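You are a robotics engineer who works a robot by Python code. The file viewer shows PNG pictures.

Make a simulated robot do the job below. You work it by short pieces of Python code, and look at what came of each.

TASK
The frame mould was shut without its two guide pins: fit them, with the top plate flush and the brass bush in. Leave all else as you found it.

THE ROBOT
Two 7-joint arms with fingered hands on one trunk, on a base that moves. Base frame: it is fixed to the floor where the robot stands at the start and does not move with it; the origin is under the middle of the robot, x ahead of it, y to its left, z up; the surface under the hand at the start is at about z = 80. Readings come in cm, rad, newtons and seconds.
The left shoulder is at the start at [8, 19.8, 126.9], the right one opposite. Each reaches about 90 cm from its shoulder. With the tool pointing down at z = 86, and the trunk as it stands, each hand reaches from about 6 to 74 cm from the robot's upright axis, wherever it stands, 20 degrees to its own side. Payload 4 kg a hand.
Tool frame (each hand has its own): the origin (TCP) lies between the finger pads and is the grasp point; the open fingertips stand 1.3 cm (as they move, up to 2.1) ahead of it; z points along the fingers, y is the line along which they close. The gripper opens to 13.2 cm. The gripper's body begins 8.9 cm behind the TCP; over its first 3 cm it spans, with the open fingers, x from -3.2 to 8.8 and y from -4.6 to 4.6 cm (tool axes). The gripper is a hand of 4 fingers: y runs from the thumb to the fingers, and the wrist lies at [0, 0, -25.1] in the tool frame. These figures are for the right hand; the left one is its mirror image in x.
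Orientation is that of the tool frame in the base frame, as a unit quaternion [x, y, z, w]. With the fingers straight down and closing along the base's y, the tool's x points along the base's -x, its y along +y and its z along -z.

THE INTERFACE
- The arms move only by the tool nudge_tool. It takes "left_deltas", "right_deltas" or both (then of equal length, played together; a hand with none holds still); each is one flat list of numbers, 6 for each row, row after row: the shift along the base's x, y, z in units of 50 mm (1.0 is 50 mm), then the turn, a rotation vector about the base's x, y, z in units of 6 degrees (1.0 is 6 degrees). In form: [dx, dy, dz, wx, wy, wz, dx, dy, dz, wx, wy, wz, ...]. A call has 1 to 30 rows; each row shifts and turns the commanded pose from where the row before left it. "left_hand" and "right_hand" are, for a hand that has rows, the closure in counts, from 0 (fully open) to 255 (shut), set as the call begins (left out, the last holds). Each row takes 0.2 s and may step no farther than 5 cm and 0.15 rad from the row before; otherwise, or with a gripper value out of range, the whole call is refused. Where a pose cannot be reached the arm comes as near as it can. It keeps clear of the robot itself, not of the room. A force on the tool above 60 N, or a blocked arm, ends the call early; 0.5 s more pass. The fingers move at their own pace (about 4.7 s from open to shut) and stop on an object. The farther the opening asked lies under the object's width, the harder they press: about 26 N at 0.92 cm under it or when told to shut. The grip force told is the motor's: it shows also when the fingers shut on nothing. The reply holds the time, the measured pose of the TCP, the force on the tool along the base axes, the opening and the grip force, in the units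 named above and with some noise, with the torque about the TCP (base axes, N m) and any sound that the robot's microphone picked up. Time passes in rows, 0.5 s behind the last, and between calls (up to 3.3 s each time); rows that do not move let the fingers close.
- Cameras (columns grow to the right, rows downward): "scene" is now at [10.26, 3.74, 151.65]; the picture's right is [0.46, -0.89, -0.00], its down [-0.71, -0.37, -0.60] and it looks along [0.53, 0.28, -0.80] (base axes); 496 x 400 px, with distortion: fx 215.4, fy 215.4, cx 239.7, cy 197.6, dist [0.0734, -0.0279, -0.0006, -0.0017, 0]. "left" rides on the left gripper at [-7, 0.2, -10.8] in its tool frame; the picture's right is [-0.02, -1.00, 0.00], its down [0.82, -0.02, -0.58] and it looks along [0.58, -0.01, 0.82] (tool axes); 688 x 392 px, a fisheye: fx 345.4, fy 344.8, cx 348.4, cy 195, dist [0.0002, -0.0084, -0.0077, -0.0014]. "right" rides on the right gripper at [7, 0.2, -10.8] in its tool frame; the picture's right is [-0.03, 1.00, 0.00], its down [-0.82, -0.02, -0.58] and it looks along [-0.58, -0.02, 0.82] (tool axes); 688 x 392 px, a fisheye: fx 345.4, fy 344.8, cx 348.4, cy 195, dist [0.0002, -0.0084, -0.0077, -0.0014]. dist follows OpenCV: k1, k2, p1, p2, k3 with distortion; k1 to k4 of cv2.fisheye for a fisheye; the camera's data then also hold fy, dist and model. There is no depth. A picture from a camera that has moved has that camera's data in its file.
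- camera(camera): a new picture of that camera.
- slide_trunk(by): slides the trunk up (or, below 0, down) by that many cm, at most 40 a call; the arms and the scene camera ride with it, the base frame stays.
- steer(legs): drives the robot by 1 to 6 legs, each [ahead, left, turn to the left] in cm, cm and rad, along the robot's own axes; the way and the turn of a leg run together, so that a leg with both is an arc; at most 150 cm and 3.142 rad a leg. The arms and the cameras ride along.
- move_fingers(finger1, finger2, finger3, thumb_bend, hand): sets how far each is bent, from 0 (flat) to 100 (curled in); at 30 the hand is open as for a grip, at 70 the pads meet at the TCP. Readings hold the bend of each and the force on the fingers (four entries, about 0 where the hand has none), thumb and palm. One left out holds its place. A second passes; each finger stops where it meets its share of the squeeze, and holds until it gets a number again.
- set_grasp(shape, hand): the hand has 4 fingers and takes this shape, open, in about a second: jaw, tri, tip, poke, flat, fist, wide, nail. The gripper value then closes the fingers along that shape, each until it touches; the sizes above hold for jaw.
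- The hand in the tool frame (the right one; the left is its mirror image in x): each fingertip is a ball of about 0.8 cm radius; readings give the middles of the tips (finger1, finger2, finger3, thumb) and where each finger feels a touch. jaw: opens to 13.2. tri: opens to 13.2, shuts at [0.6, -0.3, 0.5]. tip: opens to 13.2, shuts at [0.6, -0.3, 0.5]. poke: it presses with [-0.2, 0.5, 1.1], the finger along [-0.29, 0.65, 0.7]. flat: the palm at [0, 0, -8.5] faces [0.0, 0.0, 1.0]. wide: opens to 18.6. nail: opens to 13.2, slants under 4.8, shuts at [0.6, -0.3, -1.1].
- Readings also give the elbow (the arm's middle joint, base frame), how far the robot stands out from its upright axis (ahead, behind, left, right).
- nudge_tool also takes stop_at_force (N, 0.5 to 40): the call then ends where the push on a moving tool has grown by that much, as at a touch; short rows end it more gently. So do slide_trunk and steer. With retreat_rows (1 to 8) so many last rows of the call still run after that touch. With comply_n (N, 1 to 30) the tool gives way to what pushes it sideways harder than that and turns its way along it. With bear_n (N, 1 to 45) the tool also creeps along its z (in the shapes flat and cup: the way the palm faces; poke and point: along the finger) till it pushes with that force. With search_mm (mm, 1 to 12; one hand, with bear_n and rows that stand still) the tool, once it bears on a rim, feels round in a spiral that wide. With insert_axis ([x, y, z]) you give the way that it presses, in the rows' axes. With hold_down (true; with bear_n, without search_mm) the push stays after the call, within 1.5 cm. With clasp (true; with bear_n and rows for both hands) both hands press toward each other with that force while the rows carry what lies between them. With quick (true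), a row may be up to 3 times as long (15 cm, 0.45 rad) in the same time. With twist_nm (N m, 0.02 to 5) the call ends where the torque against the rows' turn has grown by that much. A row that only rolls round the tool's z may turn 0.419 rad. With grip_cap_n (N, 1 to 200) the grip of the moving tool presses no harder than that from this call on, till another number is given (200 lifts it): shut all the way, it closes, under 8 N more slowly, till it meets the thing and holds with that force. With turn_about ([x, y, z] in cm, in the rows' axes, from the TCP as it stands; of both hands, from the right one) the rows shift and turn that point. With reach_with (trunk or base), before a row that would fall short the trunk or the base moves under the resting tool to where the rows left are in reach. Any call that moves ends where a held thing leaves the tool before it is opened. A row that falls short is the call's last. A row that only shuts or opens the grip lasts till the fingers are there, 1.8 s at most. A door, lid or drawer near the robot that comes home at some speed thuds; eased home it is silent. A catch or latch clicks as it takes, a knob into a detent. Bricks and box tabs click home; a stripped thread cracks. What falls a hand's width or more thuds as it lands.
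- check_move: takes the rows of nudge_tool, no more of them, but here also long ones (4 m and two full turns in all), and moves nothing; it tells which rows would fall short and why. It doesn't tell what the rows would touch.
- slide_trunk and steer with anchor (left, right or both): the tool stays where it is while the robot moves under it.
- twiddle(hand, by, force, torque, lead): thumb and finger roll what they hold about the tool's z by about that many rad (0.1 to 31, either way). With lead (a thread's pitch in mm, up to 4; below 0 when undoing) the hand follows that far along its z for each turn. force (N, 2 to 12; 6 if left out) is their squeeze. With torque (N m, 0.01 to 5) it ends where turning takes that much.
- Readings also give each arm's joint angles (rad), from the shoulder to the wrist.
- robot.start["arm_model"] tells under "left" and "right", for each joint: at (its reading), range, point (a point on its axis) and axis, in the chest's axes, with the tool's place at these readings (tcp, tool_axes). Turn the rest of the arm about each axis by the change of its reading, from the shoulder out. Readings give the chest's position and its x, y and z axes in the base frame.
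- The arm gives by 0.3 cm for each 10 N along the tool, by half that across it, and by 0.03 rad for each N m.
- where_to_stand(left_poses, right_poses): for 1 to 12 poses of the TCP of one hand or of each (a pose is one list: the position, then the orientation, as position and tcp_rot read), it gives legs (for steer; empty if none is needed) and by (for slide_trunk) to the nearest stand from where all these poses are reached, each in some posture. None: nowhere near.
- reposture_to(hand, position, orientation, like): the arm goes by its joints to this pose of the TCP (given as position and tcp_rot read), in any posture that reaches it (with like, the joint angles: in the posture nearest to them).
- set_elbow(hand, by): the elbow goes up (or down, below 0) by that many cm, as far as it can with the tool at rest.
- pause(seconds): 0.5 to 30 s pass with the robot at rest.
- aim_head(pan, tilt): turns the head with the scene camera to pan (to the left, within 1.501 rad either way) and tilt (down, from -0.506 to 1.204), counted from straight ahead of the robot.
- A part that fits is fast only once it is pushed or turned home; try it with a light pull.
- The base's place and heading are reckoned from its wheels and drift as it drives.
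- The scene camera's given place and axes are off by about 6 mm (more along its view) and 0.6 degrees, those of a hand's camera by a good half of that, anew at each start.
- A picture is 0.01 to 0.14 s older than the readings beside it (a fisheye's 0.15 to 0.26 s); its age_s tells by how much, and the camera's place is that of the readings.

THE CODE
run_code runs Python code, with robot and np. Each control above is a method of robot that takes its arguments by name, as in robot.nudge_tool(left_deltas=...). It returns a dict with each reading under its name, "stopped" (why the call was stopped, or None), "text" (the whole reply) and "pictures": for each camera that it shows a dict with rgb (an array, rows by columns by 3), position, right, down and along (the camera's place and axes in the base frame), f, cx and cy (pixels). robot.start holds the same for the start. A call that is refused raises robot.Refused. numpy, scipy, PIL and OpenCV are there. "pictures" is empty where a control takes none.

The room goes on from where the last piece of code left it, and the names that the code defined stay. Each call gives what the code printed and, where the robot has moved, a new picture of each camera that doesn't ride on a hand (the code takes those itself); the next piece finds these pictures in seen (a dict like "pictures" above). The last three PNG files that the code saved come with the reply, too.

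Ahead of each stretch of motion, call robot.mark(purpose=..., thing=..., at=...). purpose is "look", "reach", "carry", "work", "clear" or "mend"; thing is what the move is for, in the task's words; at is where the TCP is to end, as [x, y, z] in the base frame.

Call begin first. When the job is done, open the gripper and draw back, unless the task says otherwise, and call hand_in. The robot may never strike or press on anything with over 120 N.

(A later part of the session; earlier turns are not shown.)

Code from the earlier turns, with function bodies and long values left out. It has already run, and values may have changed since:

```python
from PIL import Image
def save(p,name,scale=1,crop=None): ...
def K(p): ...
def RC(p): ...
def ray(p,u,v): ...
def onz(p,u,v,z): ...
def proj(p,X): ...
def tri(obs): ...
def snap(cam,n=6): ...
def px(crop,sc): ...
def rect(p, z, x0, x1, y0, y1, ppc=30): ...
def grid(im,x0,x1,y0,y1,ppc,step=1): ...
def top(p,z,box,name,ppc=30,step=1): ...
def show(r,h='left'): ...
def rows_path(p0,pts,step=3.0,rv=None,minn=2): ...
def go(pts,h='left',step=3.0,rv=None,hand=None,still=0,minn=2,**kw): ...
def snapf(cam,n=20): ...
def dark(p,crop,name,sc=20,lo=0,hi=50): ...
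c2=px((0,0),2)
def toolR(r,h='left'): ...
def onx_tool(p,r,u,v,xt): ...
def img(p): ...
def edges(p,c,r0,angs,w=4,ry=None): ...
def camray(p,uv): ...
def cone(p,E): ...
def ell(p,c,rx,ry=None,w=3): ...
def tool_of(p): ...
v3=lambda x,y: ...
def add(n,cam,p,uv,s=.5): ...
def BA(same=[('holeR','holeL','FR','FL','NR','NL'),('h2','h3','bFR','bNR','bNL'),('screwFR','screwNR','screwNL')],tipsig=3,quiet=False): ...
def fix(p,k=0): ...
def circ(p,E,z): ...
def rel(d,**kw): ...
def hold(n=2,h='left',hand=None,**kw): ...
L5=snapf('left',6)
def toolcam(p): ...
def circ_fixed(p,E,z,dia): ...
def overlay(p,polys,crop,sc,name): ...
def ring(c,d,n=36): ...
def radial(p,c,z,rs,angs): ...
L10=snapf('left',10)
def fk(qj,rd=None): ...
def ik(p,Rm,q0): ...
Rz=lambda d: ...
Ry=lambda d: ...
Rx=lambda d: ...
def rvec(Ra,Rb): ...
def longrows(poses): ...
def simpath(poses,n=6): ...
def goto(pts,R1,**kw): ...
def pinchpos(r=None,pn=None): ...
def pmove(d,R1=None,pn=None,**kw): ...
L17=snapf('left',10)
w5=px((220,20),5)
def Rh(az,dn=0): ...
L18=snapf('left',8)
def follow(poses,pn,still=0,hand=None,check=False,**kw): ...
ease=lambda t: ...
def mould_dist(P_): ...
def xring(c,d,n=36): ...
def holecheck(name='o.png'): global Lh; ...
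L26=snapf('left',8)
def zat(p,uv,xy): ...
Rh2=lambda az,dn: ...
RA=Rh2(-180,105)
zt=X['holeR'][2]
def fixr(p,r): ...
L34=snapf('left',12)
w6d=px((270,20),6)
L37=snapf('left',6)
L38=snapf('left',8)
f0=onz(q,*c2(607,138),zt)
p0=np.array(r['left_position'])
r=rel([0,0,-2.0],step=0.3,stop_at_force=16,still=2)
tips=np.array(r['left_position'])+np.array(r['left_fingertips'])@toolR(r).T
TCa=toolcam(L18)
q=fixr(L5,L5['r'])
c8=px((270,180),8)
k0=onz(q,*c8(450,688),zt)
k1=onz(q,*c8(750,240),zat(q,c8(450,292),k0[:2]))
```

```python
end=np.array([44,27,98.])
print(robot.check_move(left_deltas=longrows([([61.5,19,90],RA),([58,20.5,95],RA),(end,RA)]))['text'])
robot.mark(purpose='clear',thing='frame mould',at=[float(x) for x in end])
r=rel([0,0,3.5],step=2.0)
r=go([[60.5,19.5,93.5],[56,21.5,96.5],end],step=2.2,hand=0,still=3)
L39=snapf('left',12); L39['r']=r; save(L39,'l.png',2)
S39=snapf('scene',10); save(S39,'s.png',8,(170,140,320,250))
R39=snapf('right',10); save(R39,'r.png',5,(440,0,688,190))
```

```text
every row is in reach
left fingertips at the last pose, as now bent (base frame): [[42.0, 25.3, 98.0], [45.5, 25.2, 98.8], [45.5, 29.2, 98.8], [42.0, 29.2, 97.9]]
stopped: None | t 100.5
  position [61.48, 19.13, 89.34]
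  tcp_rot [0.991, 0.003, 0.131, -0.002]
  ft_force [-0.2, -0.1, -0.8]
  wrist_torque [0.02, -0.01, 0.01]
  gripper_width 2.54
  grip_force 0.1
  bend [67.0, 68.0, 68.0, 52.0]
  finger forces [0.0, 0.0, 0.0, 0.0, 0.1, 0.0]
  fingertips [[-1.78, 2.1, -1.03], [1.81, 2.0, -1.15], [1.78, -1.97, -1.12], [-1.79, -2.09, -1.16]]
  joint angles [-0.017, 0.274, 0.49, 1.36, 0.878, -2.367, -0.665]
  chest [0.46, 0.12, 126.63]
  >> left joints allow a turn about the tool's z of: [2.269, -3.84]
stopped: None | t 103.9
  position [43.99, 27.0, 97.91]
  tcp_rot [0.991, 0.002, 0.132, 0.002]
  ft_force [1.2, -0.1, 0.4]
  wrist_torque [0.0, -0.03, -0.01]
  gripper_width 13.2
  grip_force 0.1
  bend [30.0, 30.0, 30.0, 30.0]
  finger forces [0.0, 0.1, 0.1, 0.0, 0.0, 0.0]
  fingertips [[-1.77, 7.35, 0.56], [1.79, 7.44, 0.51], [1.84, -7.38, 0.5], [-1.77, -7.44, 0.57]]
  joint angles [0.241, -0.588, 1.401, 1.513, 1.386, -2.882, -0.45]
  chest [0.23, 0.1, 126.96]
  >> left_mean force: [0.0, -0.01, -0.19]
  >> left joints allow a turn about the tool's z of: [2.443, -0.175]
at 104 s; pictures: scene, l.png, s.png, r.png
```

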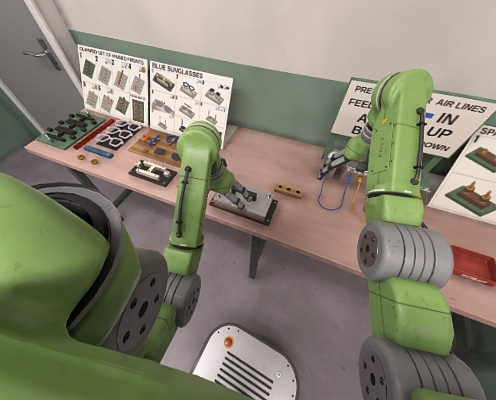

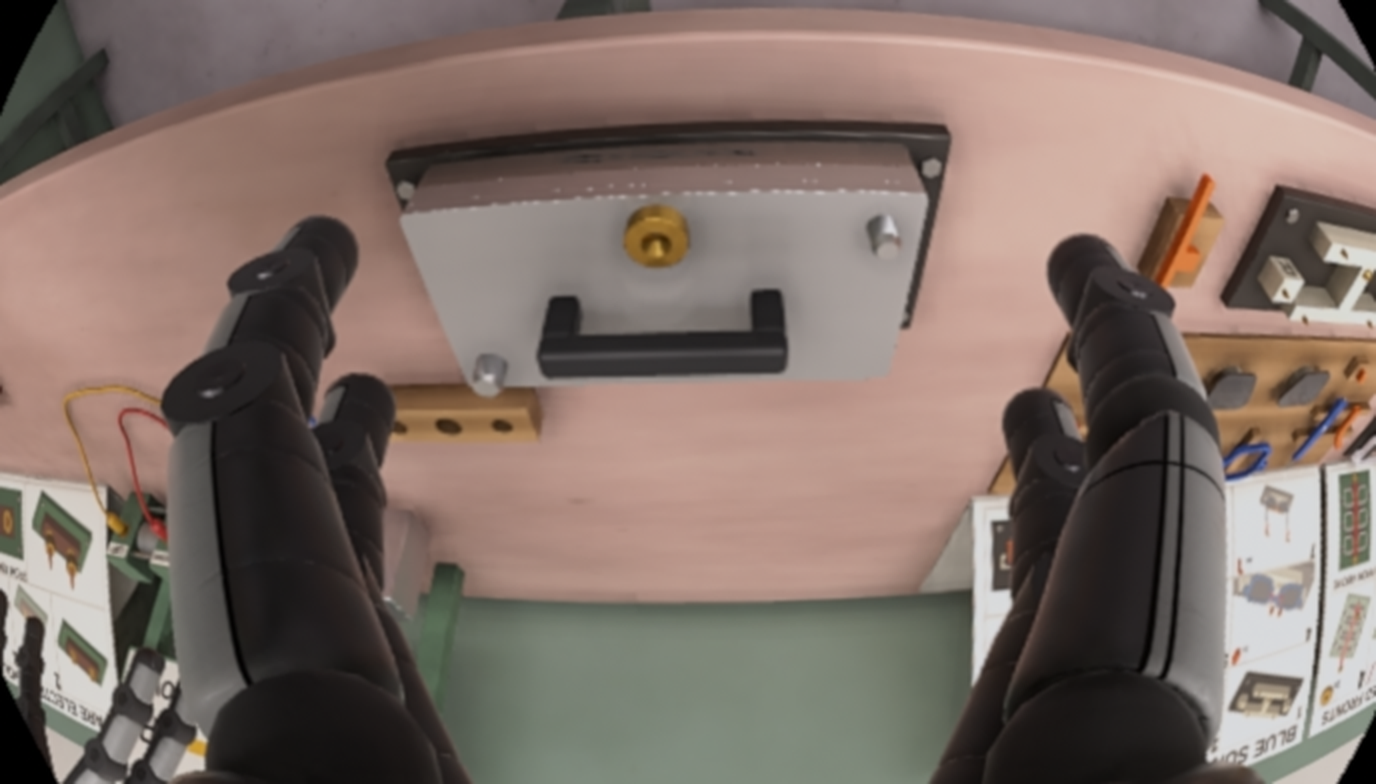

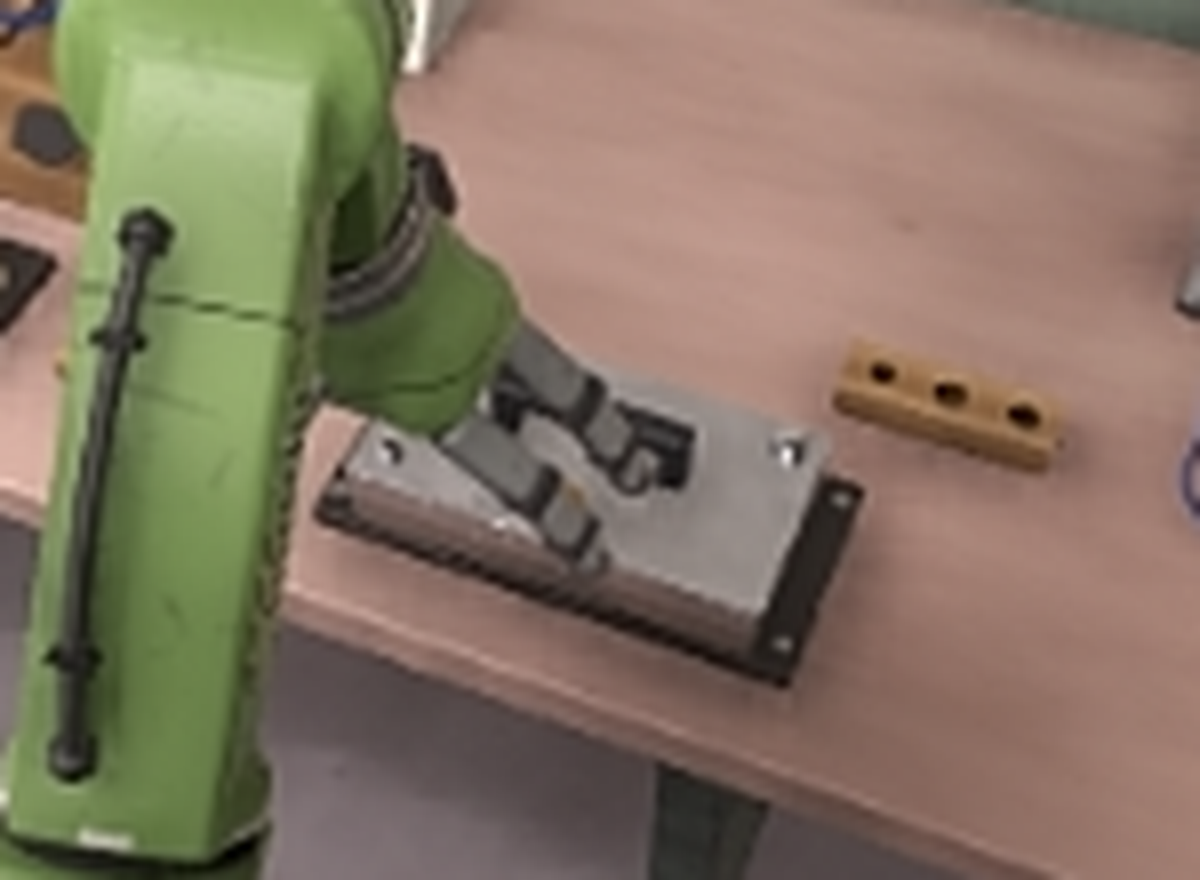

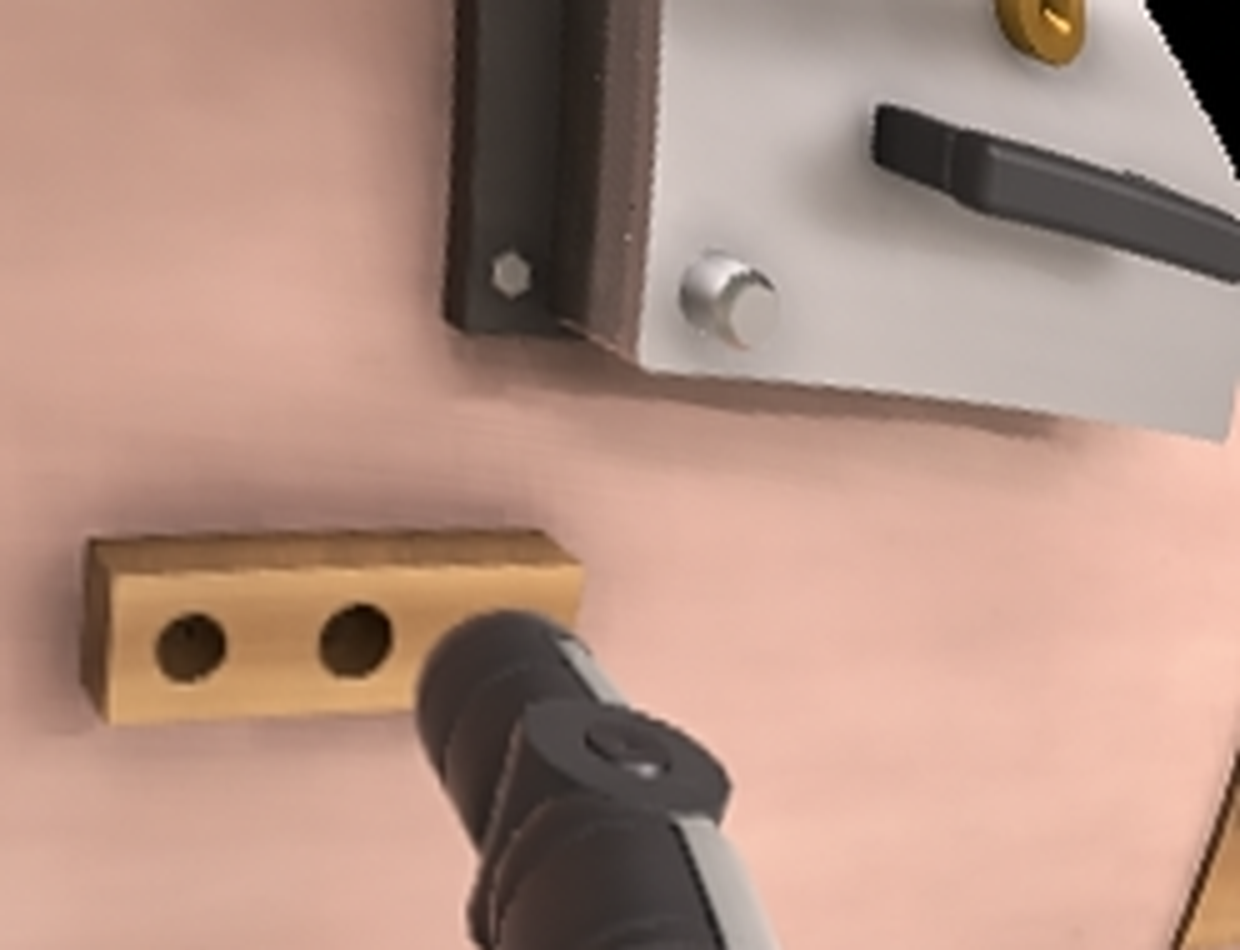

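```python
Image.fromarray(L39['rgb']).crop((185,50,485,210)).rotate(180).resize((1500,800),Image.LANCZOS).save('l.png')
cb,Eb=ell(L10,px((250,0),4)(820,370),18,17.5,2.5); cb2,Eb2=ell(L39,c2(657,243),16,12,2.5)
B,e=tri([(fixr(L10,L10['r']),*cb),(fixr(L39,L39['r']),*cb2)]); print(B,e,B[2]-zt,circ(fixr(L10,L10['r']),Eb,B[2]))
q=fixr(L39,L39['r']); c_,d_=circ(q,Eb2,B[2]); print(c_,d_,'lower rim above plate',zat(q,c2(657,206),c_-[1.2,0])-zt)
save(L26,'b.png',10,(430,75,530,145))
for nm,f_,t_,rad in [('thin',(884,215),(888,249),.6),('thick',(490,355),(486,386),.8)]:
    f0=onz(q,*c2(*f_),zt); dn=(f0-q['position'])[:2]; dn/=np.linalg.norm(dn); print(nm,zat(q,c2(*t_),f0[:2]+rad*dn)-zt)
```

```text
[51.25 25.26 85.66] [0.0, 0.0] 0.7222805094187663 (array([51.23, 25.24]), np.float64(2.4564090339844173))
[51.29 25.26] 2.506393850792039 lower rim above plate -0.06249893343888857
thin 1.3168606695623026
thick 1.262501698089082
at 104 s; pictures: l.png, b.png
```

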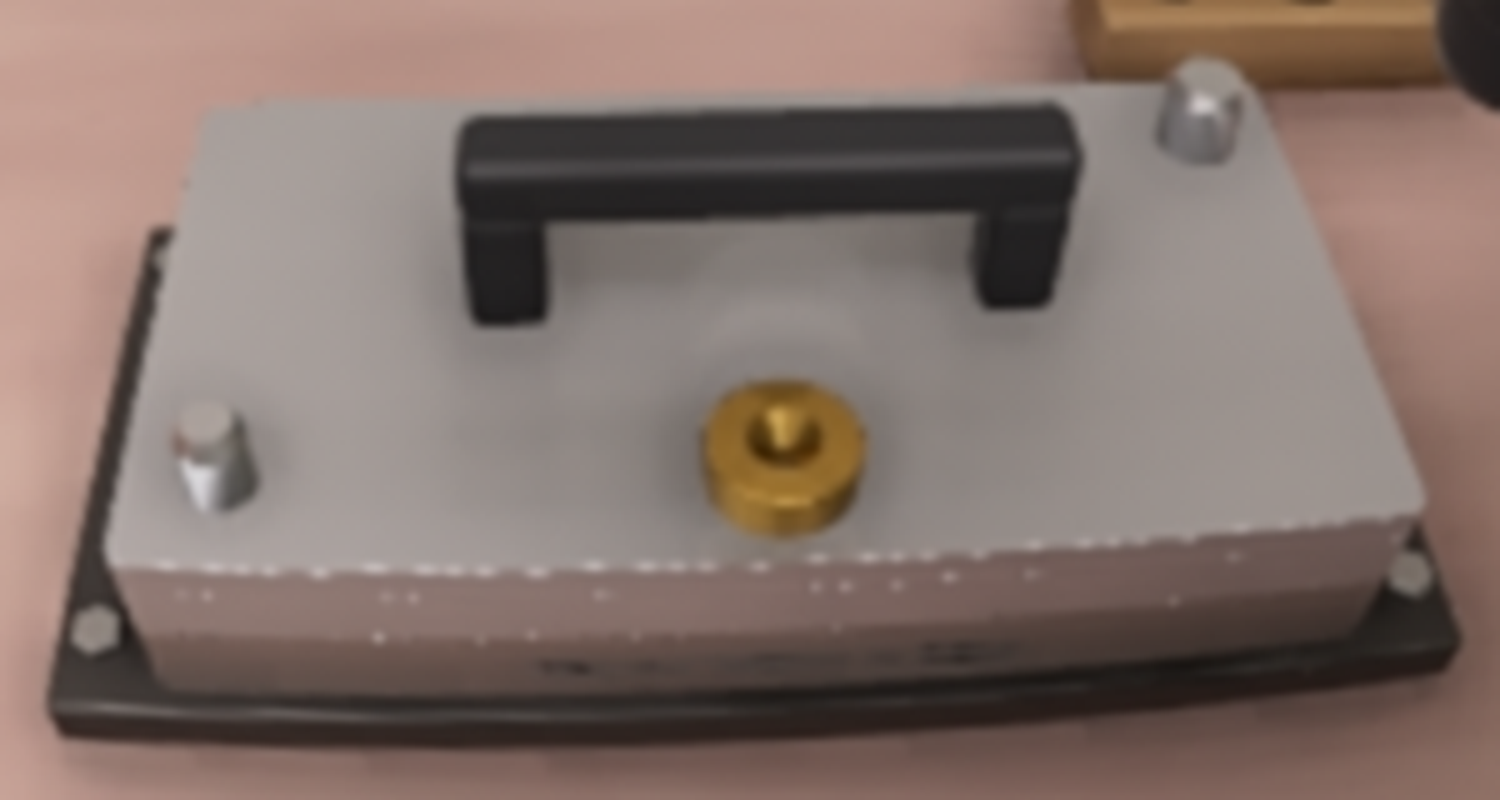

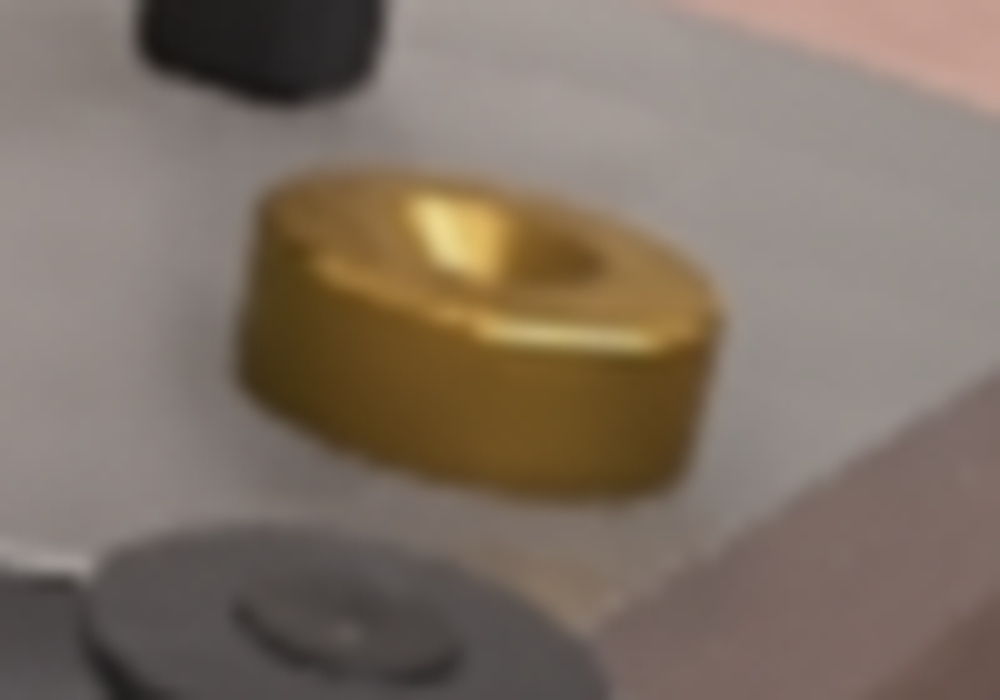

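Request:
hand_in()

```text
Handed in.
```

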